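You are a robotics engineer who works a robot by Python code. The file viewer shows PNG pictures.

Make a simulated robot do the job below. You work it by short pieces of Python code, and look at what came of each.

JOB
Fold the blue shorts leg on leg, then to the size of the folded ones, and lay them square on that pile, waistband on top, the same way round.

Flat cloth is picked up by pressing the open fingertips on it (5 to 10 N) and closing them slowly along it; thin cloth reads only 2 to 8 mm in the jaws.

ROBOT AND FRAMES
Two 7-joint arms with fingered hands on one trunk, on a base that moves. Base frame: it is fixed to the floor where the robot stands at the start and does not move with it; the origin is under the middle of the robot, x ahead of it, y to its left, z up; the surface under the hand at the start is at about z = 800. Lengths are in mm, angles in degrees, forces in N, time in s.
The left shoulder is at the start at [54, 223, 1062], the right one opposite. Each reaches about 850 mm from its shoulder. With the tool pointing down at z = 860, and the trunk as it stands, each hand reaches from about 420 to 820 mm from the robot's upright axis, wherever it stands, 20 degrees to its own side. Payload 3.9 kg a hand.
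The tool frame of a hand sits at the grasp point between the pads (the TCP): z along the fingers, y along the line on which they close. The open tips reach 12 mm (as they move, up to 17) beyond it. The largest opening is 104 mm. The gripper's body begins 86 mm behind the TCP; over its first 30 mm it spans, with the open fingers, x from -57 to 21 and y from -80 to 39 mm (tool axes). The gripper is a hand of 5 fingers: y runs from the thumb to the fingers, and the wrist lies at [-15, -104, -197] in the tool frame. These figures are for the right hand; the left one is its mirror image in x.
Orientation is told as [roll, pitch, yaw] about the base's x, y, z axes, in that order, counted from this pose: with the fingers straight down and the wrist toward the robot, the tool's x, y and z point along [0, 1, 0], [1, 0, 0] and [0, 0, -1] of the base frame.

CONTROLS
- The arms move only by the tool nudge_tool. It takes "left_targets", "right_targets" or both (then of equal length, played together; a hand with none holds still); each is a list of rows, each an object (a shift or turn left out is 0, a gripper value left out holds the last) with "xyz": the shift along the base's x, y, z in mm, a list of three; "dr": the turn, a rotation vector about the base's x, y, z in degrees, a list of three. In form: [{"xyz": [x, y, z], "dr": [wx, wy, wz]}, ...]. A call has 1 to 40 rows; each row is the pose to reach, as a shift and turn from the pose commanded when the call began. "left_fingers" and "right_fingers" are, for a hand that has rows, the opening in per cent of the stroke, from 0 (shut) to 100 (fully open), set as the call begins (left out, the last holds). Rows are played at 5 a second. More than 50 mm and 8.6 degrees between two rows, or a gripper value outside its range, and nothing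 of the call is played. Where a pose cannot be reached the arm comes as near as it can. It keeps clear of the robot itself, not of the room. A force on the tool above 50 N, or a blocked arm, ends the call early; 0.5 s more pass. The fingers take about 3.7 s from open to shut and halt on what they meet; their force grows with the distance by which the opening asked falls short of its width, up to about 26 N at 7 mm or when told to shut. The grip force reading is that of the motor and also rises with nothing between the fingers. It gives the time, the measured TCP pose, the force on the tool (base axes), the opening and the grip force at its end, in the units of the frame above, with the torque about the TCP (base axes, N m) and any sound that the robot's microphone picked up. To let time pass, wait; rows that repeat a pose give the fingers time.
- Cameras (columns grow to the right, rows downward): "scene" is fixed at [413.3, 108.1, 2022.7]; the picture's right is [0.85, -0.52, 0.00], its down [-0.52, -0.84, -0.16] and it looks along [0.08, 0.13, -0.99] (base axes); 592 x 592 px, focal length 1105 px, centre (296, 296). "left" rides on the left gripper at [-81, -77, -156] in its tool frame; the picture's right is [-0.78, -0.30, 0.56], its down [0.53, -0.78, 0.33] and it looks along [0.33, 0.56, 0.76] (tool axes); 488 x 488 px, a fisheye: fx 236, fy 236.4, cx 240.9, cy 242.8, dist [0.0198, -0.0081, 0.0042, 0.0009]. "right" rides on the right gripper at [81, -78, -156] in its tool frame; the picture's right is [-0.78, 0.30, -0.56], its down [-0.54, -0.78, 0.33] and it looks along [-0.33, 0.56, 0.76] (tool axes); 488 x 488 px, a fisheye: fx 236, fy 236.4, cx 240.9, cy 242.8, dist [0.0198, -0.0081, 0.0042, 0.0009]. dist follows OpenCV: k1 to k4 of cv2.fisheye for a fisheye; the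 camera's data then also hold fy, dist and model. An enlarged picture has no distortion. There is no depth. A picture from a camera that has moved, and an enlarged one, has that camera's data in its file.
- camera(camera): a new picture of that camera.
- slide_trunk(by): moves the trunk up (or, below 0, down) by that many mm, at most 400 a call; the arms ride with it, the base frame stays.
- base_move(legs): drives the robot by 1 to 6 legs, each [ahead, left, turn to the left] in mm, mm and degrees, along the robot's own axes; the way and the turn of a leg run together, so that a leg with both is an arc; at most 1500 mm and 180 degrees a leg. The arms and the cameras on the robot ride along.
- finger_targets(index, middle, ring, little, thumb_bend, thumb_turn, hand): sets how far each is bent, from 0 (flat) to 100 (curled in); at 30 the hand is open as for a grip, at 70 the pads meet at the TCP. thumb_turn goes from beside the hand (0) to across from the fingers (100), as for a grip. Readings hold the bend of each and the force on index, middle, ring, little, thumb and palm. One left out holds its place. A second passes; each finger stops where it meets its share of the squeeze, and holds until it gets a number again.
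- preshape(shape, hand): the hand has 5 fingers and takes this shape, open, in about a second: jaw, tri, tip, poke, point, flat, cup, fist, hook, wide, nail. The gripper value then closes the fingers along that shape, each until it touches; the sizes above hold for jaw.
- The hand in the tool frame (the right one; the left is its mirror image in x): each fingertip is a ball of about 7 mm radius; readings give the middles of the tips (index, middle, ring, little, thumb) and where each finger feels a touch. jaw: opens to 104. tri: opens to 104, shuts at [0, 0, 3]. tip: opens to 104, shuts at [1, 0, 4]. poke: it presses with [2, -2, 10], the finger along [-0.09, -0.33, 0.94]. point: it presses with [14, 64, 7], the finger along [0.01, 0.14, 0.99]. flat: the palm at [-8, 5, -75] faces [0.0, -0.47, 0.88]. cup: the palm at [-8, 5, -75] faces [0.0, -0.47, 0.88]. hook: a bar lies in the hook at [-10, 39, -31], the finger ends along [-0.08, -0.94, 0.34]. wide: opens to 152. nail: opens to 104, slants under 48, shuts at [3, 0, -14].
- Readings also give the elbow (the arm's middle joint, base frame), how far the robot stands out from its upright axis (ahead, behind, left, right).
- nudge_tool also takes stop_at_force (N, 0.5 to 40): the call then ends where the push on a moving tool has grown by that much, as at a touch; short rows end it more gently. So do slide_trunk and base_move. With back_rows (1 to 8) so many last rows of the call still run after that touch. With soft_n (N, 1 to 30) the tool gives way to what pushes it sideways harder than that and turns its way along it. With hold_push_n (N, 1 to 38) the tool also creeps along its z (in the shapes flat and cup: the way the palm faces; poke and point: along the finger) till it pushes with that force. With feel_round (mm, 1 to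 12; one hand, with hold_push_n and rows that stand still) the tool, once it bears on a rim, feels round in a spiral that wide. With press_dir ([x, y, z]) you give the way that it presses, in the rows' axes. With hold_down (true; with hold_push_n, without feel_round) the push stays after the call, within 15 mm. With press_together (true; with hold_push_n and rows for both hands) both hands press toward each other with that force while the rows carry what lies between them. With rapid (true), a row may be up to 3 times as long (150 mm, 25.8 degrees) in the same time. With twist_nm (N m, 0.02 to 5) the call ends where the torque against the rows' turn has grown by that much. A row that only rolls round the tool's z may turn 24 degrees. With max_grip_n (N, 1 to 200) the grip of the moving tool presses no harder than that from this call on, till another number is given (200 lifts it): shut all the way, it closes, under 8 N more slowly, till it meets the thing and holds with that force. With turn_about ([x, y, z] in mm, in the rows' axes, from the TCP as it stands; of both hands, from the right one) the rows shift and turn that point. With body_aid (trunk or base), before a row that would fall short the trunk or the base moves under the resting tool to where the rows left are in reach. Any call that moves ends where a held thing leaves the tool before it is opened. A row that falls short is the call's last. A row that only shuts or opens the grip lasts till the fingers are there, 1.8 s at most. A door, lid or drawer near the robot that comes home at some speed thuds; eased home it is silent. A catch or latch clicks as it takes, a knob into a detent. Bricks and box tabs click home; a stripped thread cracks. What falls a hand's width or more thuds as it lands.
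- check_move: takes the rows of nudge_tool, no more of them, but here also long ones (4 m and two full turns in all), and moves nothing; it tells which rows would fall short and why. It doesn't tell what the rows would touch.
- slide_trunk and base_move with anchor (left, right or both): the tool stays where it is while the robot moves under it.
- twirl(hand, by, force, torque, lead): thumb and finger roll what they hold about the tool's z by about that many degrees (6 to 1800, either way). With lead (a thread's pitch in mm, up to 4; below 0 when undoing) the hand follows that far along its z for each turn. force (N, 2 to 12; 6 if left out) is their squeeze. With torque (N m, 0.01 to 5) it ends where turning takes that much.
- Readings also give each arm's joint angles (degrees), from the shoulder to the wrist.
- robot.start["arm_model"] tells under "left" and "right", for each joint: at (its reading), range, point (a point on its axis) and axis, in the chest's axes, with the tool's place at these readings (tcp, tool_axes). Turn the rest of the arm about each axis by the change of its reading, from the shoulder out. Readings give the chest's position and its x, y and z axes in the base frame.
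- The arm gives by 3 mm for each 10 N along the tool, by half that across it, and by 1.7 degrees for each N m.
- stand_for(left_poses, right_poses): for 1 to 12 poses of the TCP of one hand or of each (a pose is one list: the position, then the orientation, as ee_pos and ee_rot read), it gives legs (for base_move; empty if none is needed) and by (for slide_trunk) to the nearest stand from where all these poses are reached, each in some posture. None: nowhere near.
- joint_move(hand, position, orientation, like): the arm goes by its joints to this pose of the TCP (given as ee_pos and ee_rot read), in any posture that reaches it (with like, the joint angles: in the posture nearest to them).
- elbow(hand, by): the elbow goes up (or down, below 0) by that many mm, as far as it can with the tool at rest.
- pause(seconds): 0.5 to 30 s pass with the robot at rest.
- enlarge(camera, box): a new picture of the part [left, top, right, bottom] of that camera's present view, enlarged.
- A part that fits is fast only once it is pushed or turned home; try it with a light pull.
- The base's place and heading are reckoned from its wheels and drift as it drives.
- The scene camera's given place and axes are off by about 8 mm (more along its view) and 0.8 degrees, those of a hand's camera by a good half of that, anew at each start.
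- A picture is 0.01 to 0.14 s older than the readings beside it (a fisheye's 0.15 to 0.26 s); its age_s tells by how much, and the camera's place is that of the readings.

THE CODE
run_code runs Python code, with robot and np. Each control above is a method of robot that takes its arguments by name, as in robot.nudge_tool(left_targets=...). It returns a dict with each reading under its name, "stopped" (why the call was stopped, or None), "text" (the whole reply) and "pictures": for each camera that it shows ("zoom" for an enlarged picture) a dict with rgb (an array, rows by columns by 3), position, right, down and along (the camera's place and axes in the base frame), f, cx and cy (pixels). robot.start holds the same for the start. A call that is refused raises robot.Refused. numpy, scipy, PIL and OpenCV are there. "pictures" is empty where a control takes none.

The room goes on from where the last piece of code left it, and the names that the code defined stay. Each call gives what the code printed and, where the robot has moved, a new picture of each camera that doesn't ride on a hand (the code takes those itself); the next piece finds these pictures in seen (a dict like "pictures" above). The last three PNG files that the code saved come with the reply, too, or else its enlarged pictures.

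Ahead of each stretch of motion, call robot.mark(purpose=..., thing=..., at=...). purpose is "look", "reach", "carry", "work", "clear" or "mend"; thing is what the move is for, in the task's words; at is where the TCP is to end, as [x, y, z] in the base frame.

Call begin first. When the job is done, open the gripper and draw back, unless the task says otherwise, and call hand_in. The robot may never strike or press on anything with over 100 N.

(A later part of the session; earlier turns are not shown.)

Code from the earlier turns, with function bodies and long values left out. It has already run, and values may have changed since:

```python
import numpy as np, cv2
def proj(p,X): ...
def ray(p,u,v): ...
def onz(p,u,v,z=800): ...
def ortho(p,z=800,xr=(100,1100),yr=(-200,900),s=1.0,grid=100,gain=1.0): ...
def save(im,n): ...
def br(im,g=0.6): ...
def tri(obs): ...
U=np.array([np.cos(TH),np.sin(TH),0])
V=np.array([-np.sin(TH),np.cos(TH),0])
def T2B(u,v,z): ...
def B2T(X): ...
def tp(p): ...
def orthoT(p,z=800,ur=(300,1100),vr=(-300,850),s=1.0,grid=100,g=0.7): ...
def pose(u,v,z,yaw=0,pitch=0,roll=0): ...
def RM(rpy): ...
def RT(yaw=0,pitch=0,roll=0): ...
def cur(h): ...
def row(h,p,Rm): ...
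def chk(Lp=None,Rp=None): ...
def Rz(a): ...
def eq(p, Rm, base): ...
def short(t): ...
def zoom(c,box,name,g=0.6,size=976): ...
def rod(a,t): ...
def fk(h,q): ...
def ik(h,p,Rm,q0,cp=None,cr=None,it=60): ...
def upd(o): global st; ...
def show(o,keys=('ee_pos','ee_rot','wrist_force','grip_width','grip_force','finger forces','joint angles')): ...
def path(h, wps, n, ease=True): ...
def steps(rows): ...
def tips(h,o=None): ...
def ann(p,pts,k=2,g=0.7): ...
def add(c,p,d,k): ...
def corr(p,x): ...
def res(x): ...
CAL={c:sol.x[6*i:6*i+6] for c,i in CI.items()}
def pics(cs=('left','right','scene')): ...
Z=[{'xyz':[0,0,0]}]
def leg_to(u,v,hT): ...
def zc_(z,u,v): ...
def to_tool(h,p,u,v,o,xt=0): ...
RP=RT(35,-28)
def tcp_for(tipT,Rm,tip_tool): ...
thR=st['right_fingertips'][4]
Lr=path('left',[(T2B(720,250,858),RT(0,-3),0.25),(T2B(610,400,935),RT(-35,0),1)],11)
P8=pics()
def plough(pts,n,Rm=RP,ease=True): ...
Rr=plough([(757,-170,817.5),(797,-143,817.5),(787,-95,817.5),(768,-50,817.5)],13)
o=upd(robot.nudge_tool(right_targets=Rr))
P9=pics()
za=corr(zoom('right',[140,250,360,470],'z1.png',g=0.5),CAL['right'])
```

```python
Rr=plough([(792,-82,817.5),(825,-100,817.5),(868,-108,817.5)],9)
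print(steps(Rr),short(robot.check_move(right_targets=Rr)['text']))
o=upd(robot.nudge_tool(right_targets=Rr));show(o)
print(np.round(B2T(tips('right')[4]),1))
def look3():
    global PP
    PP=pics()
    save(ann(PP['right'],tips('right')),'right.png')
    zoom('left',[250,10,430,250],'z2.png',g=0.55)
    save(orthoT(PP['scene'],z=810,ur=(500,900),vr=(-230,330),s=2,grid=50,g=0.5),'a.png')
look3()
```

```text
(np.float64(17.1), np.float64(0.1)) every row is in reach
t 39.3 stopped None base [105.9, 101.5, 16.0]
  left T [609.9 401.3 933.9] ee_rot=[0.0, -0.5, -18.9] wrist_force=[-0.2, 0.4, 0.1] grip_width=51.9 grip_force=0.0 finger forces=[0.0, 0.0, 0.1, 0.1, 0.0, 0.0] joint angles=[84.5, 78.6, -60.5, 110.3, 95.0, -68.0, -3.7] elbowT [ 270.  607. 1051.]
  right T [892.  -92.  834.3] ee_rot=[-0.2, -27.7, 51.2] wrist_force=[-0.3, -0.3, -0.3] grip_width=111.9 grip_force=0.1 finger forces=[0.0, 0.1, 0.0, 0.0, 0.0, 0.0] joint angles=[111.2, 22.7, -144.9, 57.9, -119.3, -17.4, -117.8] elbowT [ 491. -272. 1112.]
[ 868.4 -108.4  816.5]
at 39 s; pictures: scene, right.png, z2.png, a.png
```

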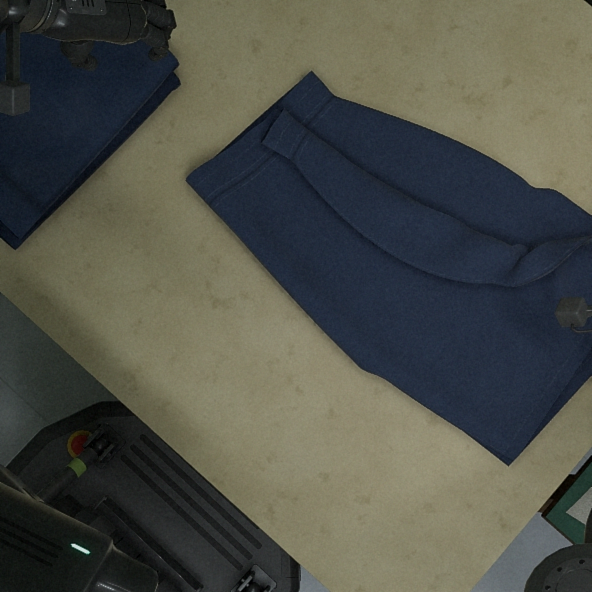

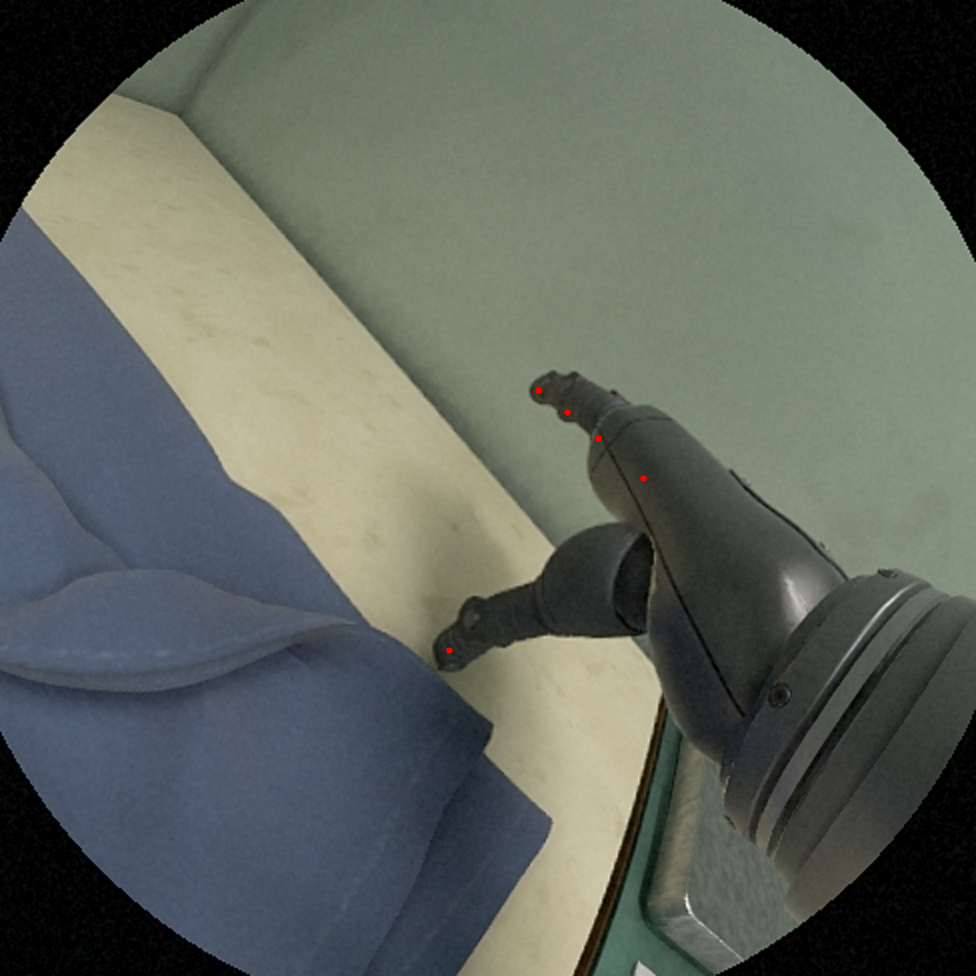

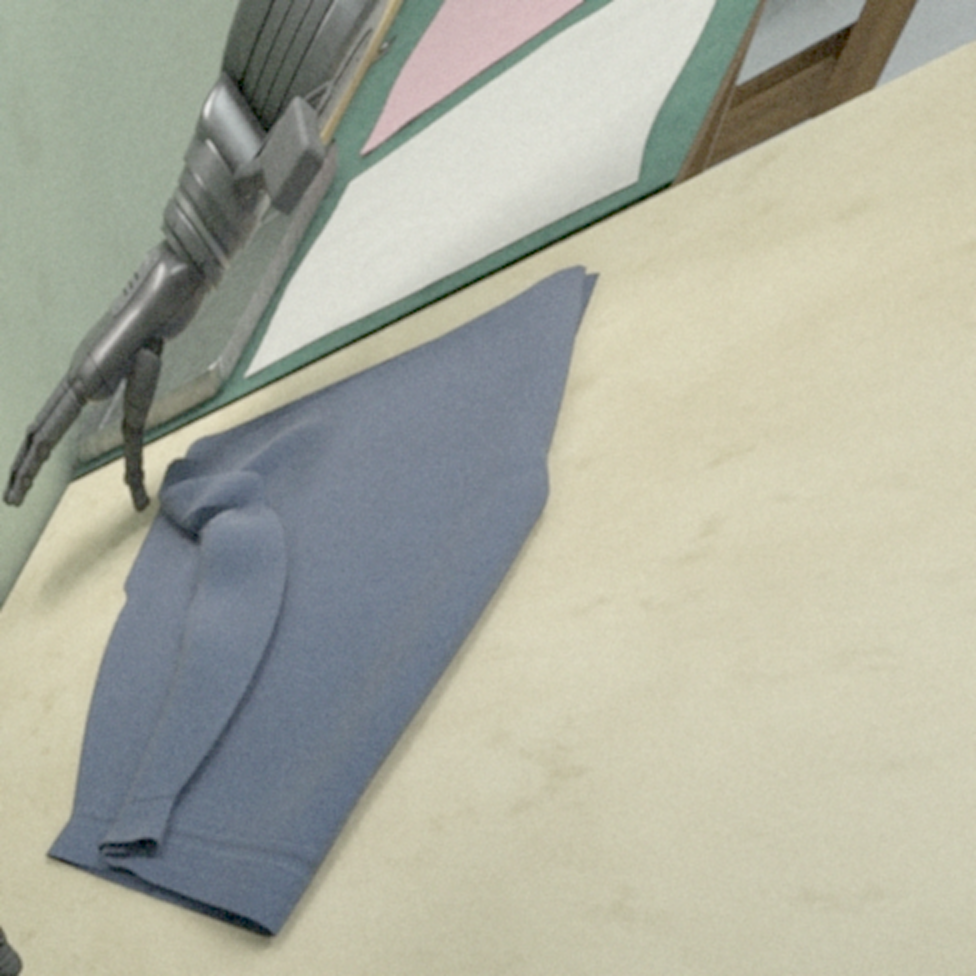

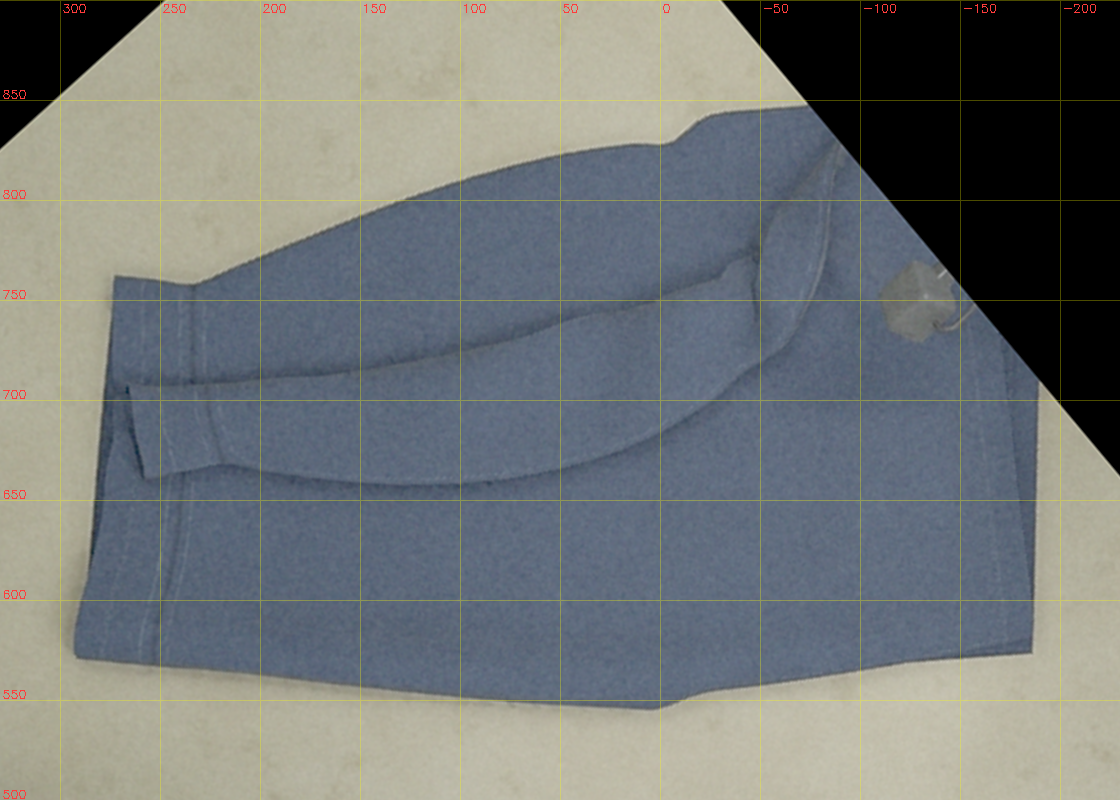

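```python
def sweep(start,pts,hi=860,n1=8,n2=12):
    p0=B2T(tips('right')[4]);s=np.array(start,float)
    a=p0+(s-p0)*0.12;a[2]=hi-8;b=p0+(s-p0)*0.85;b[2]=hi-3
    r1=plough([a,b,s],n1)
    d=np.cumsum(np.linalg.norm(np.diff(np.vstack([s,pts]),axis=0),axis=1));d/=d[-1]
    from scipy.interpolate import PchipInterpolator
    t=np.arange(1,n2+1)/n2;t=0.6*t+0.4*(3*t**2-2*t**3)
    pp=PchipInterpolator(np.r_[0,d],np.vstack([s,pts]))(t)
    return r1+[row('right',tcp_for(p,RP,thR),RP) for p in pp]
Rr=sweep((688,-58,818),[(712,-36,817),(745,-12,817),(790,-8,817),(848,-22,817)])
t=short(robot.check_move(right_targets=Rr)['text']);print(steps(Rr),t)
if 'every' in t:
    o=upd(robot.nudge_tool(right_targets=Rr));show(o)
    print(np.round(B2T(tips('right')[4]),1));look3()
```

```text
(np.float64(39.3), np.float64(0.2)) every row is in reach
t 43.9 stopped None base [105.9, 101.5, 16.0]
  left T [609.8 401.2 933.9] ee_rot=[0.0, -0.5, -18.9] wrist_force=[0.1, 0.4, 0.0] grip_width=51.9 grip_force=0.1 finger forces=[0.0, 0.0, 0.0, 0.1, 0.0, 0.0] joint angles=[84.5, 78.5, -60.5, 110.3, 94.9, -68.0, -3.6] elbowT [ 270.  607. 1051.]
  right T [872.   -5.  835.5] ee_rot=[0.1, -28.1, 50.8] wrist_force=[0.1, -0.2, -0.2] grip_width=111.9 grip_force=0.0 finger forces=[0.0, 0.0, 0.0, 0.1, 0.0, 0.0] joint angles=[102.4, 25.5, -117.4, 66.6, -120.1, 3.6, -134.7] elbowT [ 491. -281. 1071.]
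[848.4 -21.2 817.5]
at 44 s; pictures: scene, right.png, z2.png, a.png
```

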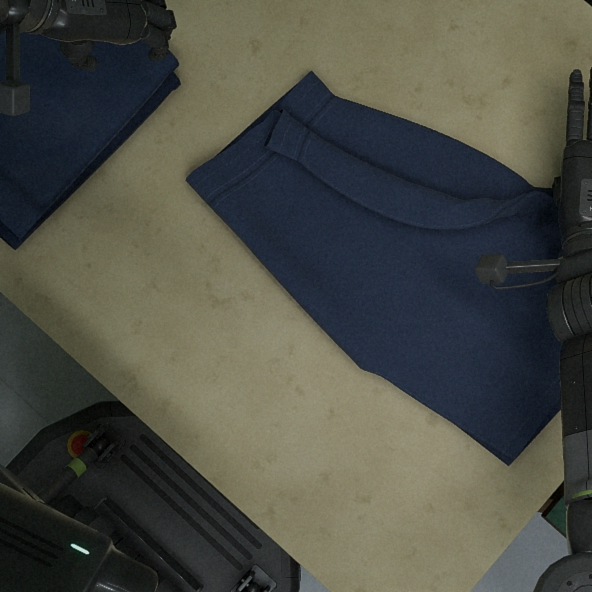

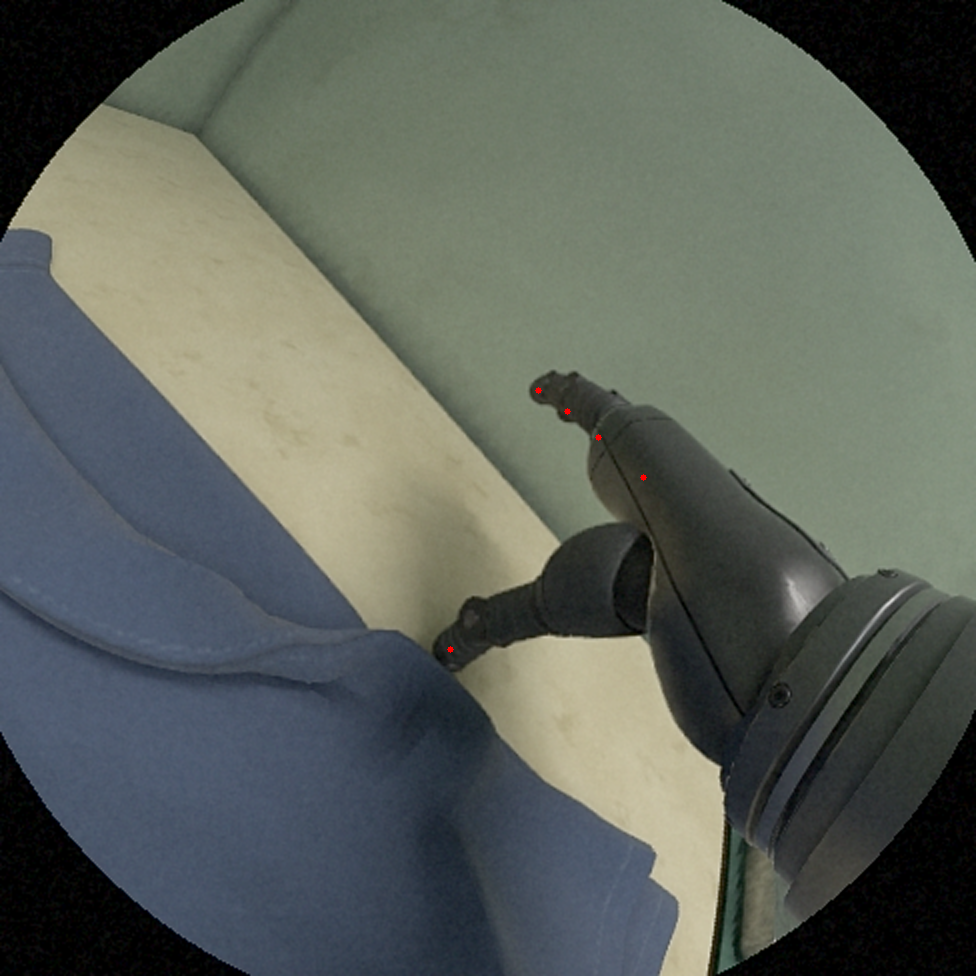

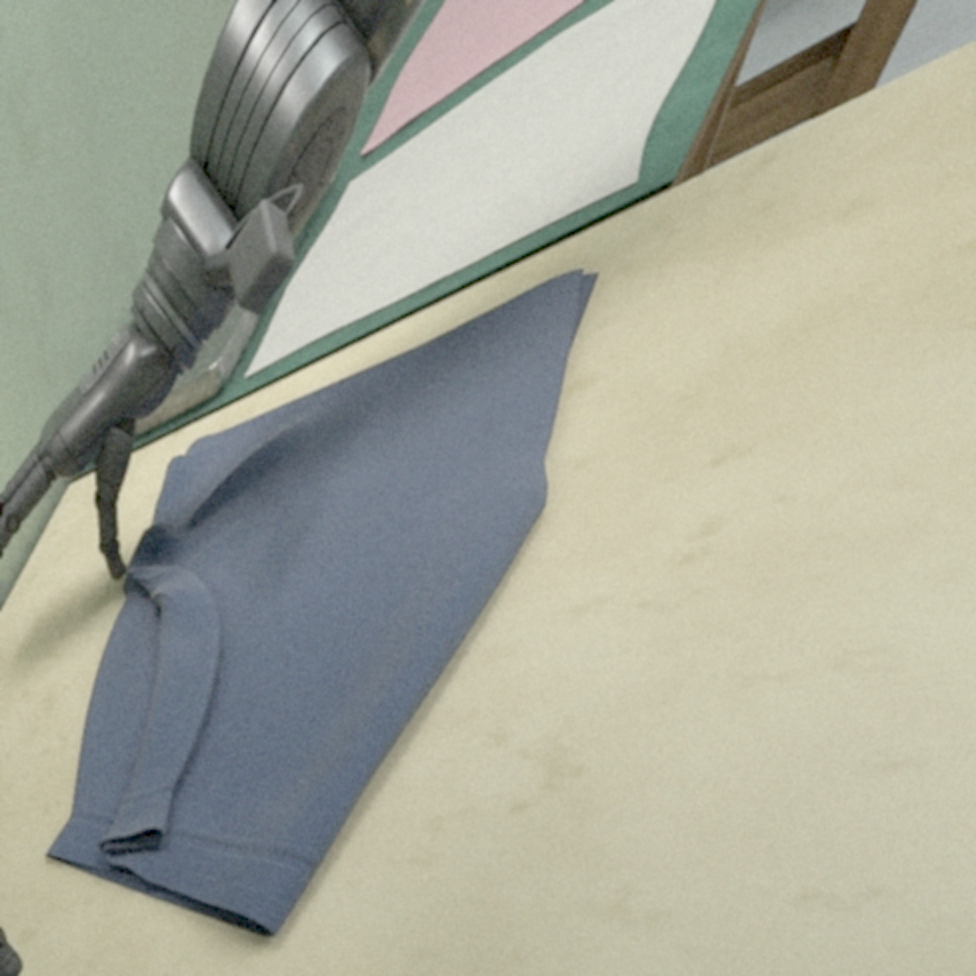

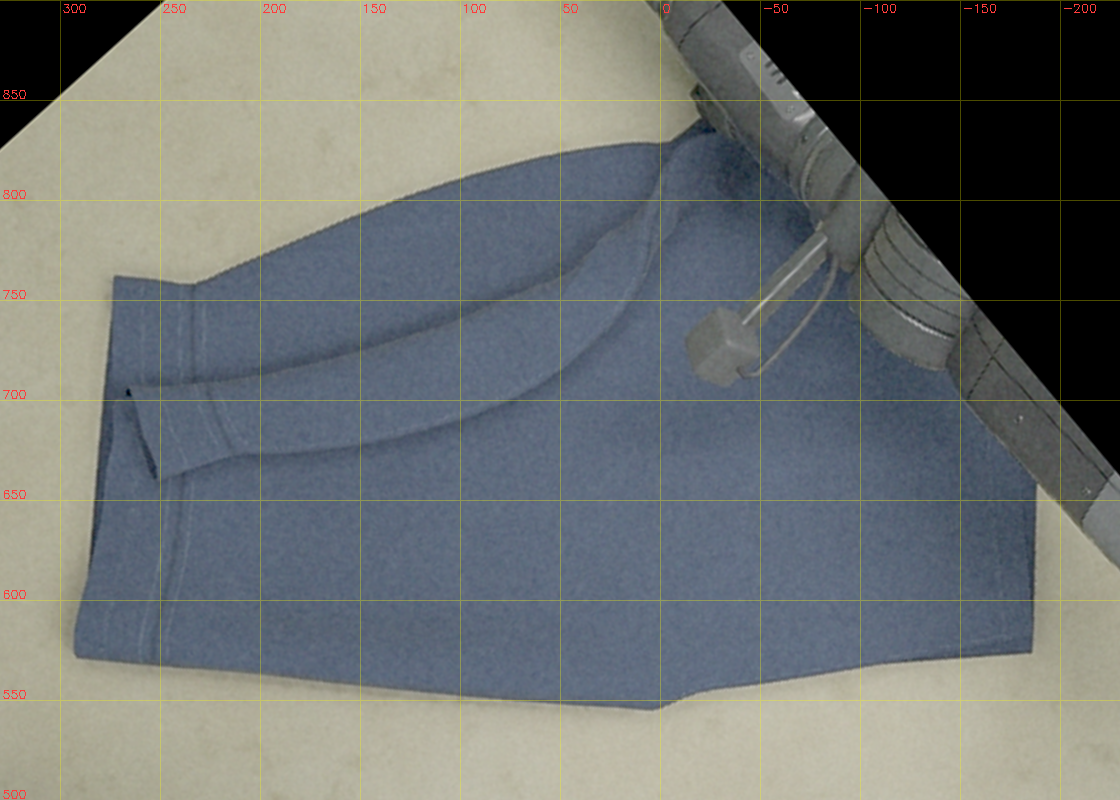

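```python
zr=corr(robot.enlarge(camera='right',box=[0,110,240,350])['pictures']['zoom'],CAL['right'])
im=cv2.resize(br(zr['rgb'],0.5),None,fx=2,fy=2,interpolation=cv2.INTER_CUBIC)
S_=PP['scene']
for (u,v) in [(738,25),(712,55),(695,90),(682,130),(674,180),(662,252)]:
    X=T2B(u,v,810);d=X-S_['position']
    for z,c in [(810,(255,0,0)),(820,(0,255,0)),(830,(255,255,0))]:
        Y=S_['position']+d*(z-S_['position'][2])/d[2];q=proj(zr,Y)*2
        cv2.circle(im,(int(q[0]),int(q[1])),2,c,-1)
save(im,'z1.png')
```

```text
at 44 s; pictures: z1.png
```

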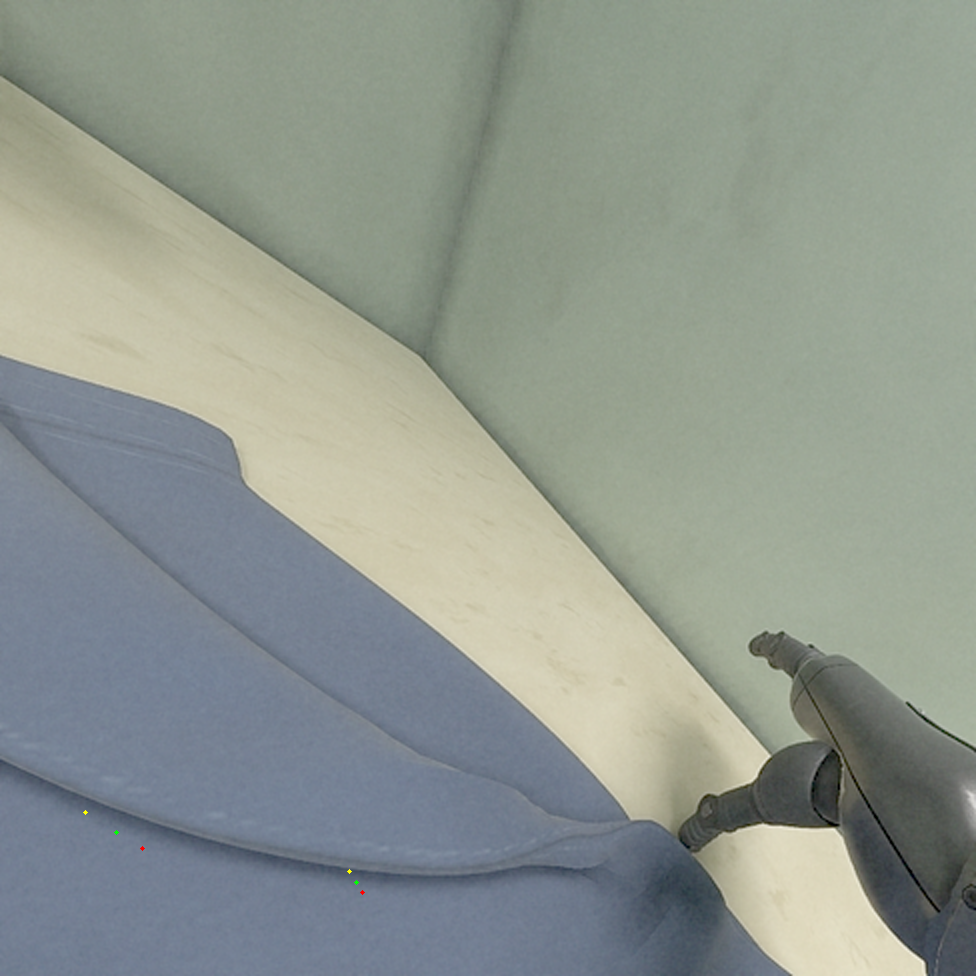

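```python
Rr=sweep((668,62,818),[(697,84,816.5),(745,108,816.5),(790,112,816.5),(828,112,817)],n1=8,n2=11)
t=short(robot.check_move(right_targets=Rr)['text']);print(steps(Rr),t)
if 'every' in t:
    o=upd(robot.nudge_tool(right_targets=Rr));show(o)
    print(np.round(B2T(tips('right')[4]),1));look3()
```

```text
(np.float64(40.6), np.float64(0.1)) every row is in reach
t 48.3 stopped None base [105.9, 101.5, 16.0]
  left T [609.8 401.1 934. ] ee_rot=[0.0, -0.5, -18.9] wrist_force=[-0.1, 0.3, 0.1] grip_width=51.9 grip_force=0.2 finger forces=[0.1, 0.0, 0.0, 0.0, 0.0, 0.0] joint angles=[84.3, 78.5, -60.7, 110.3, 94.8, -67.8, -3.6] elbowT [ 270.  607. 1052.]
  right T [850.7 128.  834.7] ee_rot=[0.1, -28.1, 50.8] wrist_force=[0.0, -0.5, -0.1] grip_width=111.9 grip_force=0.0 finger forces=[0.1, 0.0, 0.0, 0.0, 0.1, 0.0] joint angles=[92.6, 13.4, -99.4, 65.0, -141.0, 20.6, -124.1] elbowT [ 509. -214. 1026.]
[827.1 111.8 816.7]
at 48 s; pictures: scene, right.png, z2.png, a.png
```

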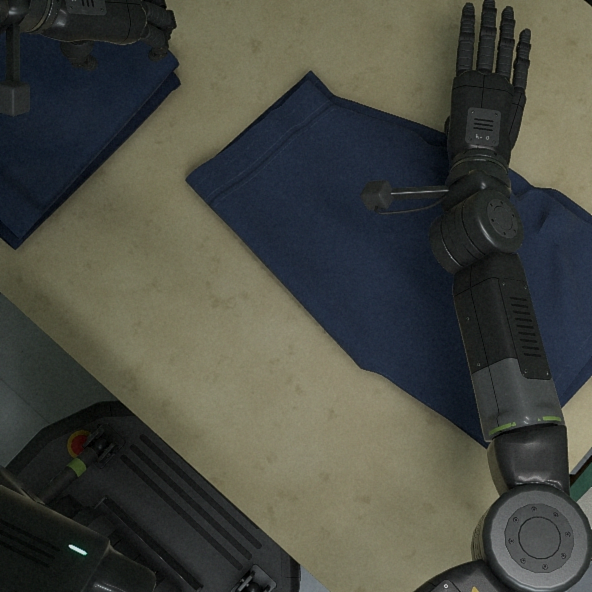

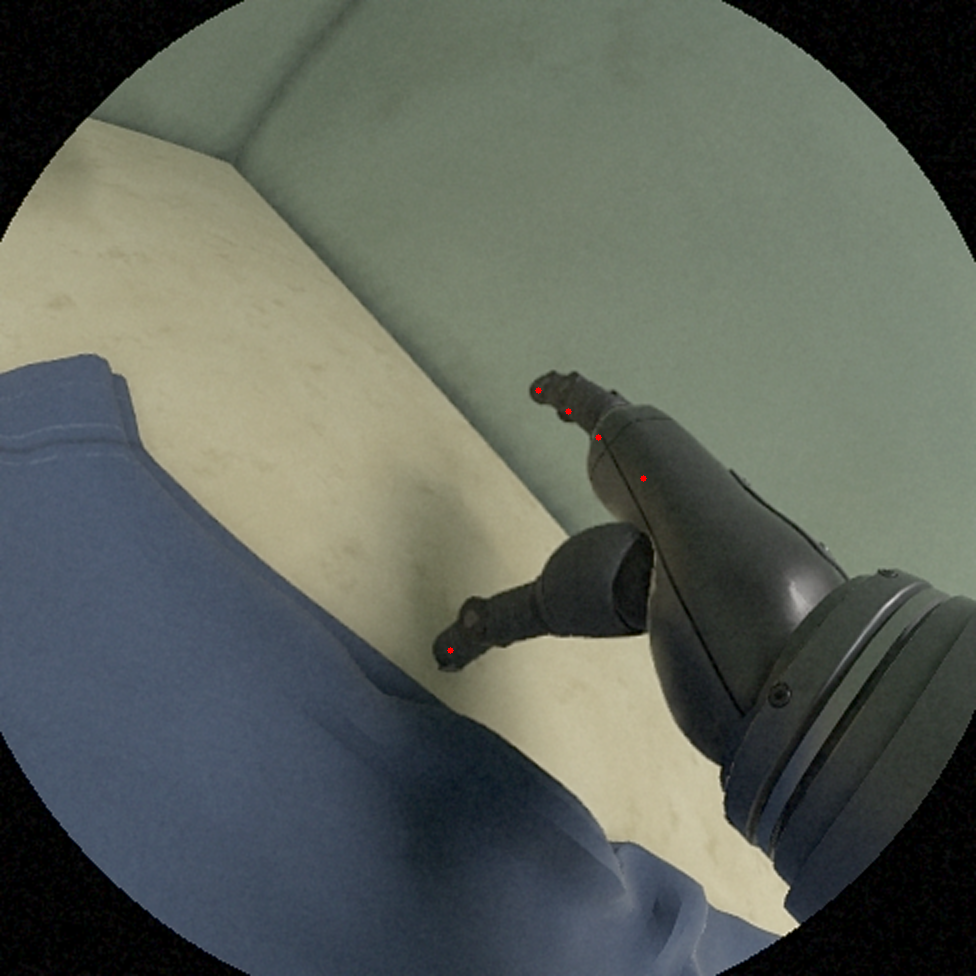

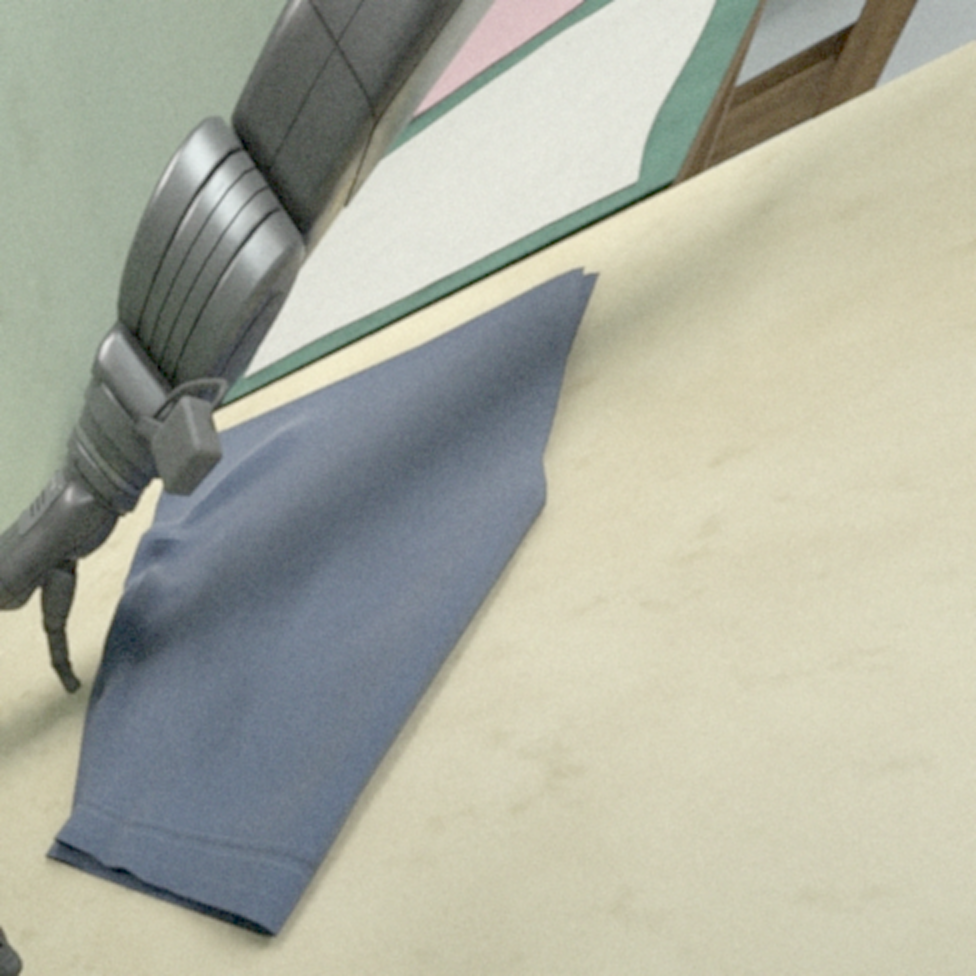

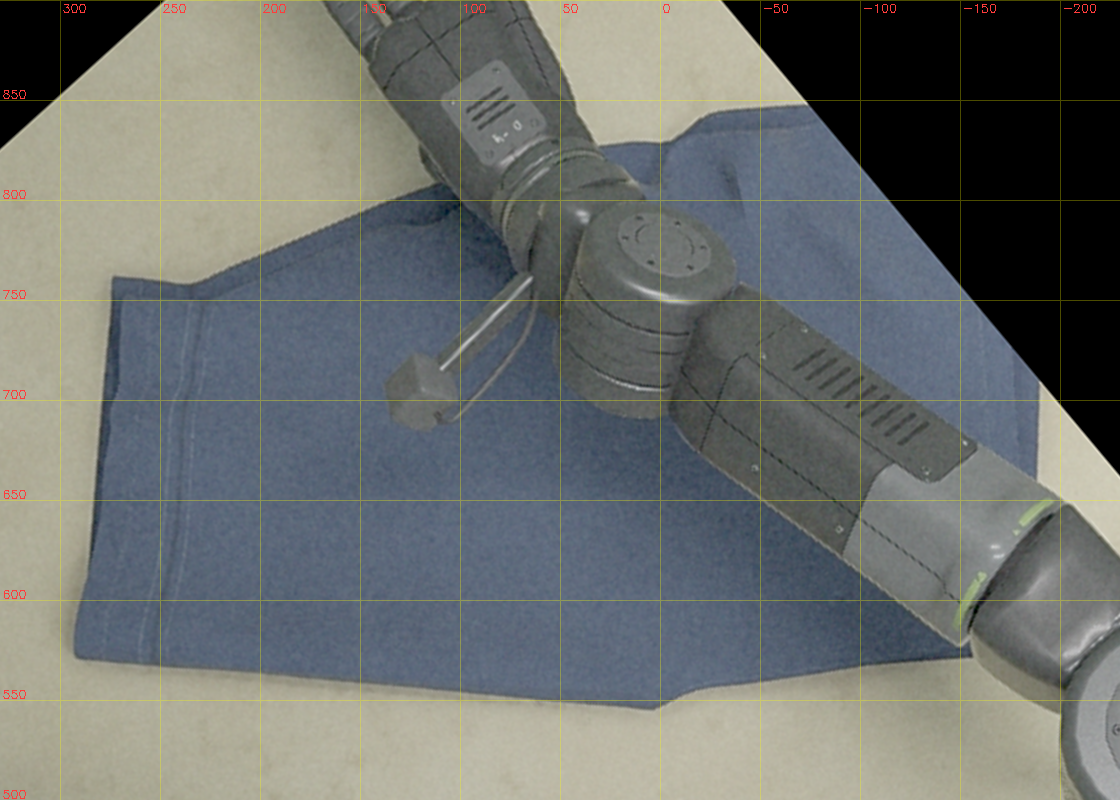

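```python
p0=B2T(tips('right')[4])
Rr=plough([(832,90,852),(828,-80,856),(826,-112,835)],9)
Lr=path('left',[(T2B(690,255,880),RT(-35,0),0.7),(T2B(703,232,836),RT(-35,0),1)],9)
t=short(robot.check_move(left_targets=Lr,right_targets=Rr)['text']);print(steps(Lr),steps(Rr),t)
if 'every' in t:
    robot.mark(purpose='mend',thing='slack in the upper leg of the blue shorts',at=[float(a) for a in tcp_for((826,-112,815),RP,thR)])
    o=upd(robot.nudge_tool(left_targets=Lr,right_targets=Rr));show(o)
    PP=pics()
    save(ann(PP['right'],tips('right'),g=0.5),'right.png');save(ann(PP['left'],tips('left'),g=0.6),'left.png')
    save(orthoT(corr(robot.enlarge(camera='scene',box=[292,80,592,380])['pictures']['zoom'],CAL['scene']),z=808,ur=(600,900),vr=(-200,250),s=2.5,grid=50,g=0.45),'a.png')
```

```text
(np.float64(34.7), np.float64(0.1)) (np.float64(38.5), np.float64(0.1)) every row is in reach
t 50.9 stopped None base [105.9, 101.5, 16.0]
  left T [703.2 231.2 836.3] ee_rot=[0.0, 0.1, -18.9] wrist_force=[-0.1, 0.4, 0.1] grip_width=51.9 grip_force=0.1 finger forces=[0.1, 0.0, 0.0, 0.0, 0.0, 0.0] joint angles=[81.0, 47.5, -70.7, 99.7, 69.3, -62.2, 16.4] elbowT [414. 518. 998.]
  right T [850.1 -96.6 852.8] ee_rot=[0.0, -28.1, 51.3] wrist_force=[0.2, -0.5, -0.1] grip_width=111.9 grip_force=0.0 finger forces=[0.0, 0.0, 0.0, 0.0, 0.1, 0.0] joint angles=[114.3, 33.4, -135.9, 74.0, -114.8, -8.4, -132.6] elbowT [ 462. -325. 1125.]
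at 51 s; pictures: scene, right.png, left.png, a.png
```

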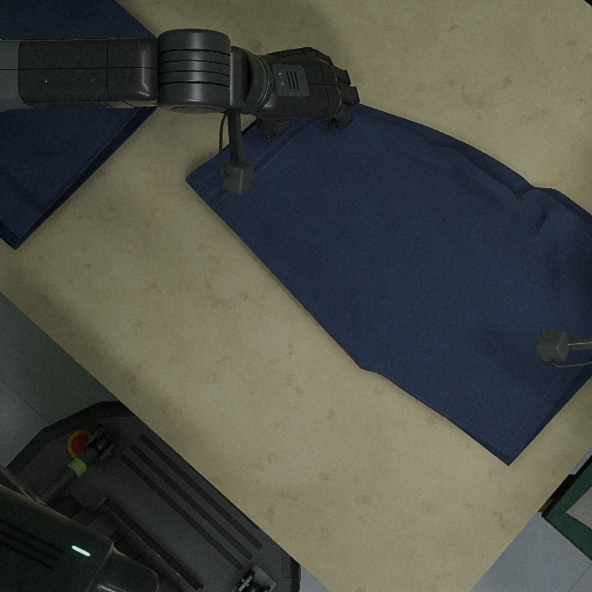

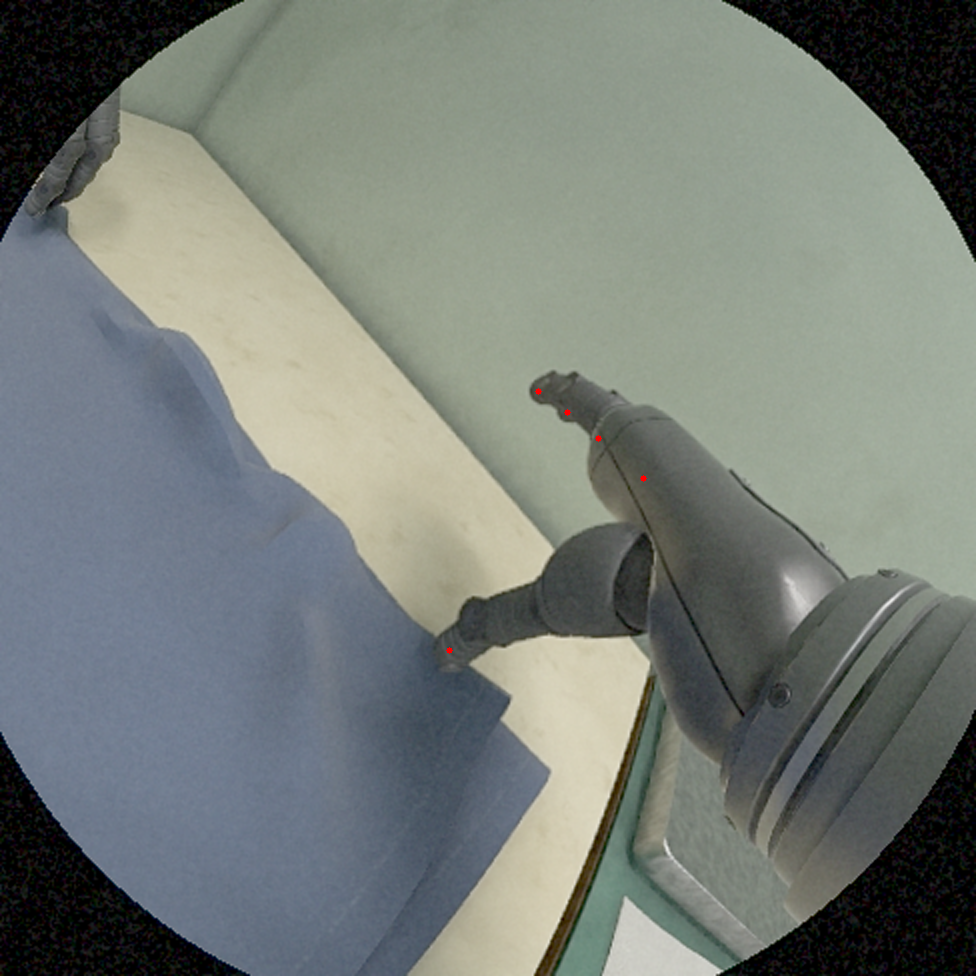

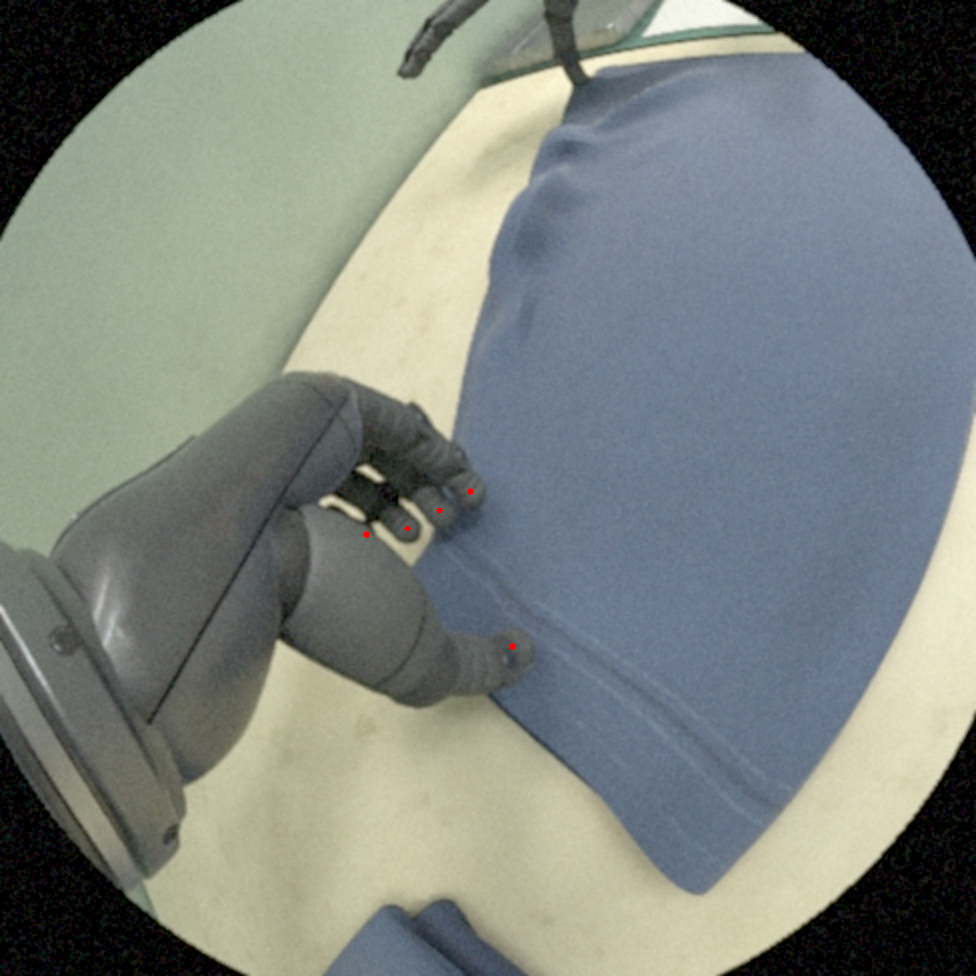

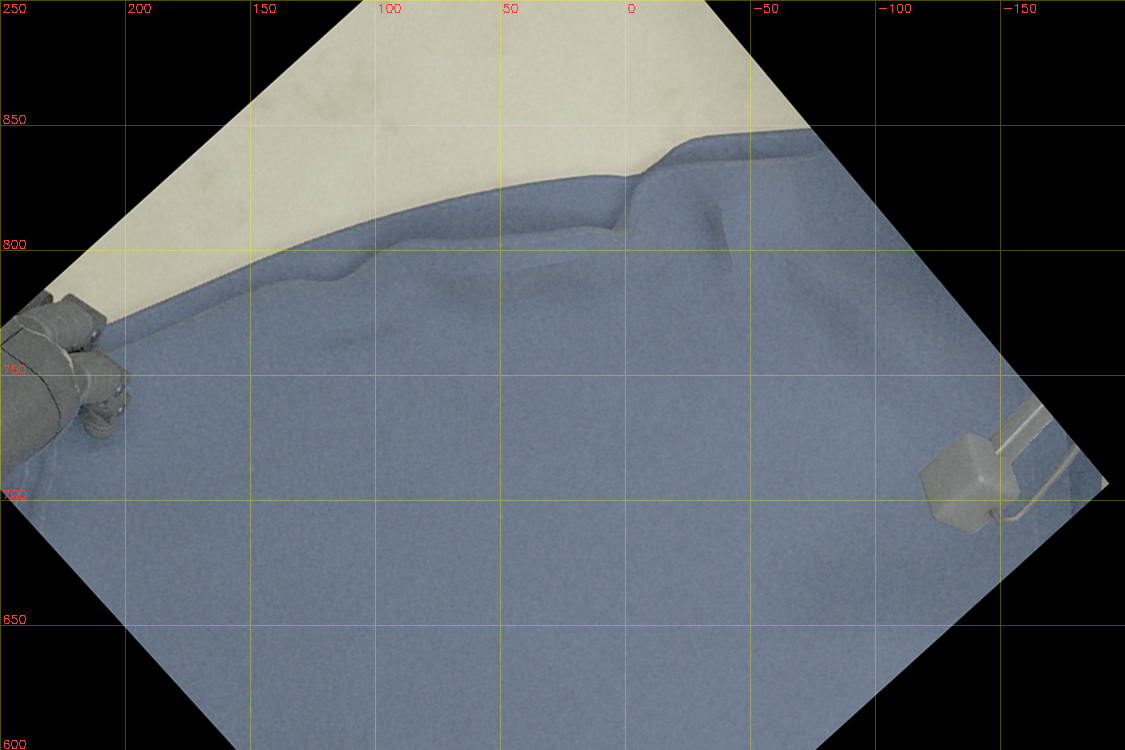

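```python
print('top corner',B2T(onz(PP['right'],511/2,697/2,808)),'bottom corner',B2T(onz(PP['right'],550/2,772/2,803)))
Lr=path('left',[(T2B(703,232,822),RT(-35,0))],3)
Rr=plough([(826,-118,818)],3)
o=upd(robot.nudge_tool(left_targets=Lr,right_targets=Rr));show(o)
o=upd(robot.nudge_tool(left_targets=Z*5,right_targets=Z*5,hold_push_n=2.5,press_dir=[0,0,-1]));show(o)
print(np.round([B2T(x) for x in tips('left')],1),np.round(B2T(tips('right')[4]),1))
PP=pics();save(ann(PP['right'],tips('right'),g=0.5),'right.png')
```

```text
top corner [ 870.94533314 -150.71309318  808.        ] bottom corner [ 861.04711851 -192.6613411   803.        ]
t 52.0 stopped None base [105.9, 101.5, 16.0]
  left T [702.6 232.3 822.3] ee_rot=[0.0, 0.1, -18.9] wrist_force=[0.1, 0.4, 0.5] grip_width=51.9 grip_force=0.1 finger forces=[0.0, 0.0, 0.1, 0.0, 0.1, 0.0] joint angles=[80.9, 47.9, -72.8, 99.7, 68.7, -60.0, 16.8] elbowT [412. 520. 996.]
  right T [ 848.9 -100.5  836.4] ee_rot=[0.0, -28.1, 50.8] wrist_force=[0.1, -0.3, -0.1] grip_width=111.9 grip_force=0.0 finger forces=[0.0, 0.0, 0.1, 0.1, 0.0, 0.1] joint angles=[110.8, 35.0, -132.1, 73.8, -114.8, -7.0, -136.1] elbowT [ 461. -332. 1107.]
t 53.3 stopped None base [105.9, 101.5, 16.0]
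  left T [702.5 232.3 818.4] ee_rot=[0.0, 0.1, -18.9] wrist_force=[0.4, 0.9, 1.4] grip_width=51.9 grip_force=0.0 finger forces=[0.1, 0.0, 0.0, 0.1, 0.0, 0.1] joint angles=[80.4, 47.9, -72.9, 99.5, 68.4, -59.5, 16.8] elbowT [411. 520. 994.]
  right T [ 848.7 -101.2  830.9] ee_rot=[0.0, -28.1, 50.8] wrist_force=[0.2, -0.4, 0.7] grip_width=111.6 grip_force=0.0 finger forces=[0.1, 0.0, 0.0, 0.0, 0.0, 0.0] joint angles=[109.7, 35.2, -131.3, 73.4, -114.8, -7.0, -136.8] elbowT [ 462. -333. 1102.]
[[725.8 209.  814.5]
 [736.8 222.5 814.3]
 [745.  235.8 818.3]
 [754.1 246.5 830. ]
 [674.4 251.6 815.1]] [ 825.1 -117.3  812.9]
at 53 s; pictures: scene, right.png
```

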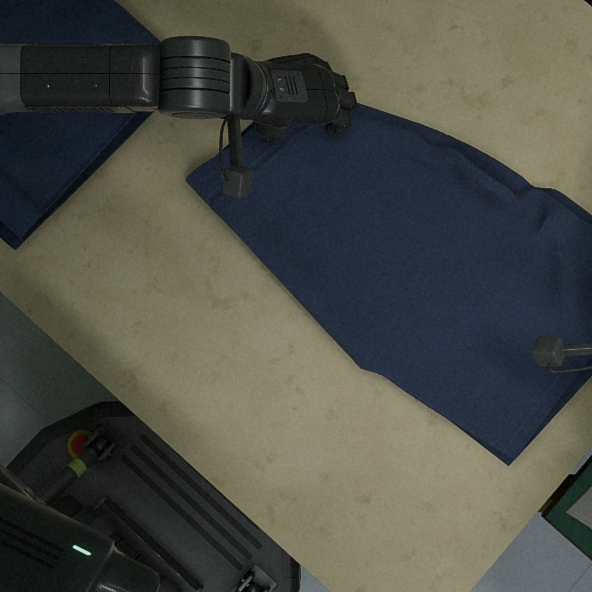

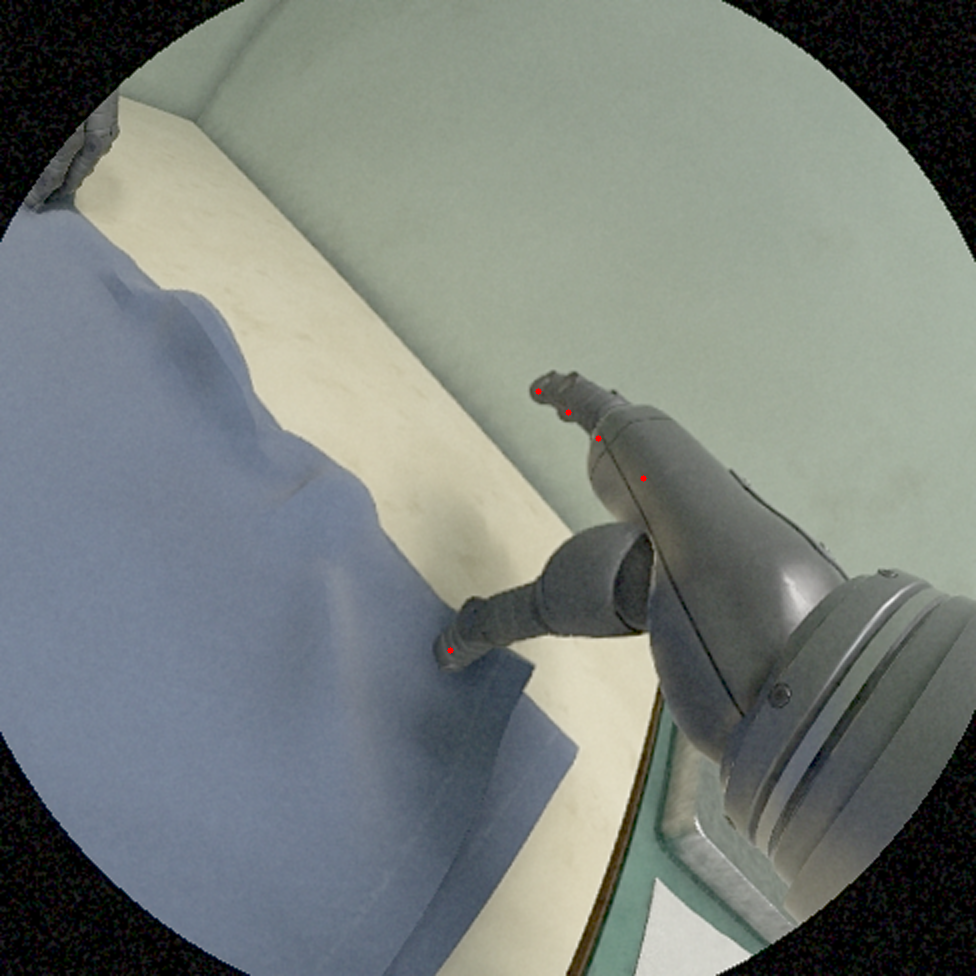

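```python
d=3*U-40*V
Rr=Z*3+[{'xyz':[float(a) for a in d*(i/8)]} for i in range(1,9)]
o=upd(robot.nudge_tool(left_targets=Z*len(Rr),right_targets=Rr,hold_push_n=3,press_dir=[0,0,-1]));show(o)
print(np.round(B2T(tips('right')[4]),1))
PP=pics();save(ann(PP['right'],tips('right'),g=0.5),'right.png')
save(orthoT(PP['scene'],z=808,ur=(500,900),vr=(-230,330),s=2,grid=50,g=0.5),'a.png')
```

```text
t 55.9 stopped None base [105.9, 101.5, 16.0]
  left T [702.7 232.1 817.4] ee_rot=[0.0, 0.2, -18.8] wrist_force=[0.0, 0.3, 2.8] grip_width=52.2 grip_force=0.0 finger forces=[0.0, 0.0, 0.0, 0.1, 0.1, 0.1] joint angles=[80.4, 47.7, -72.9, 99.3, 68.3, -59.5, 16.7] elbowT [412. 520. 993.]
  right T [ 851.8 -140.1  829.1] ee_rot=[0.2, -28.1, 50.7] wrist_force=[-0.8, 1.4, 2.7] grip_width=109.0 grip_force=0.1 finger forces=[0.1, 0.0, 0.0, 0.1, 0.0, 0.0] joint angles=[113.0, 34.7, -140.9, 70.0, -118.0, -15.3, -128.8] elbowT [ 460. -333. 1115.]
[ 829.3 -153.   811.8]
at 56 s; pictures: scene, right.png, a.png
```

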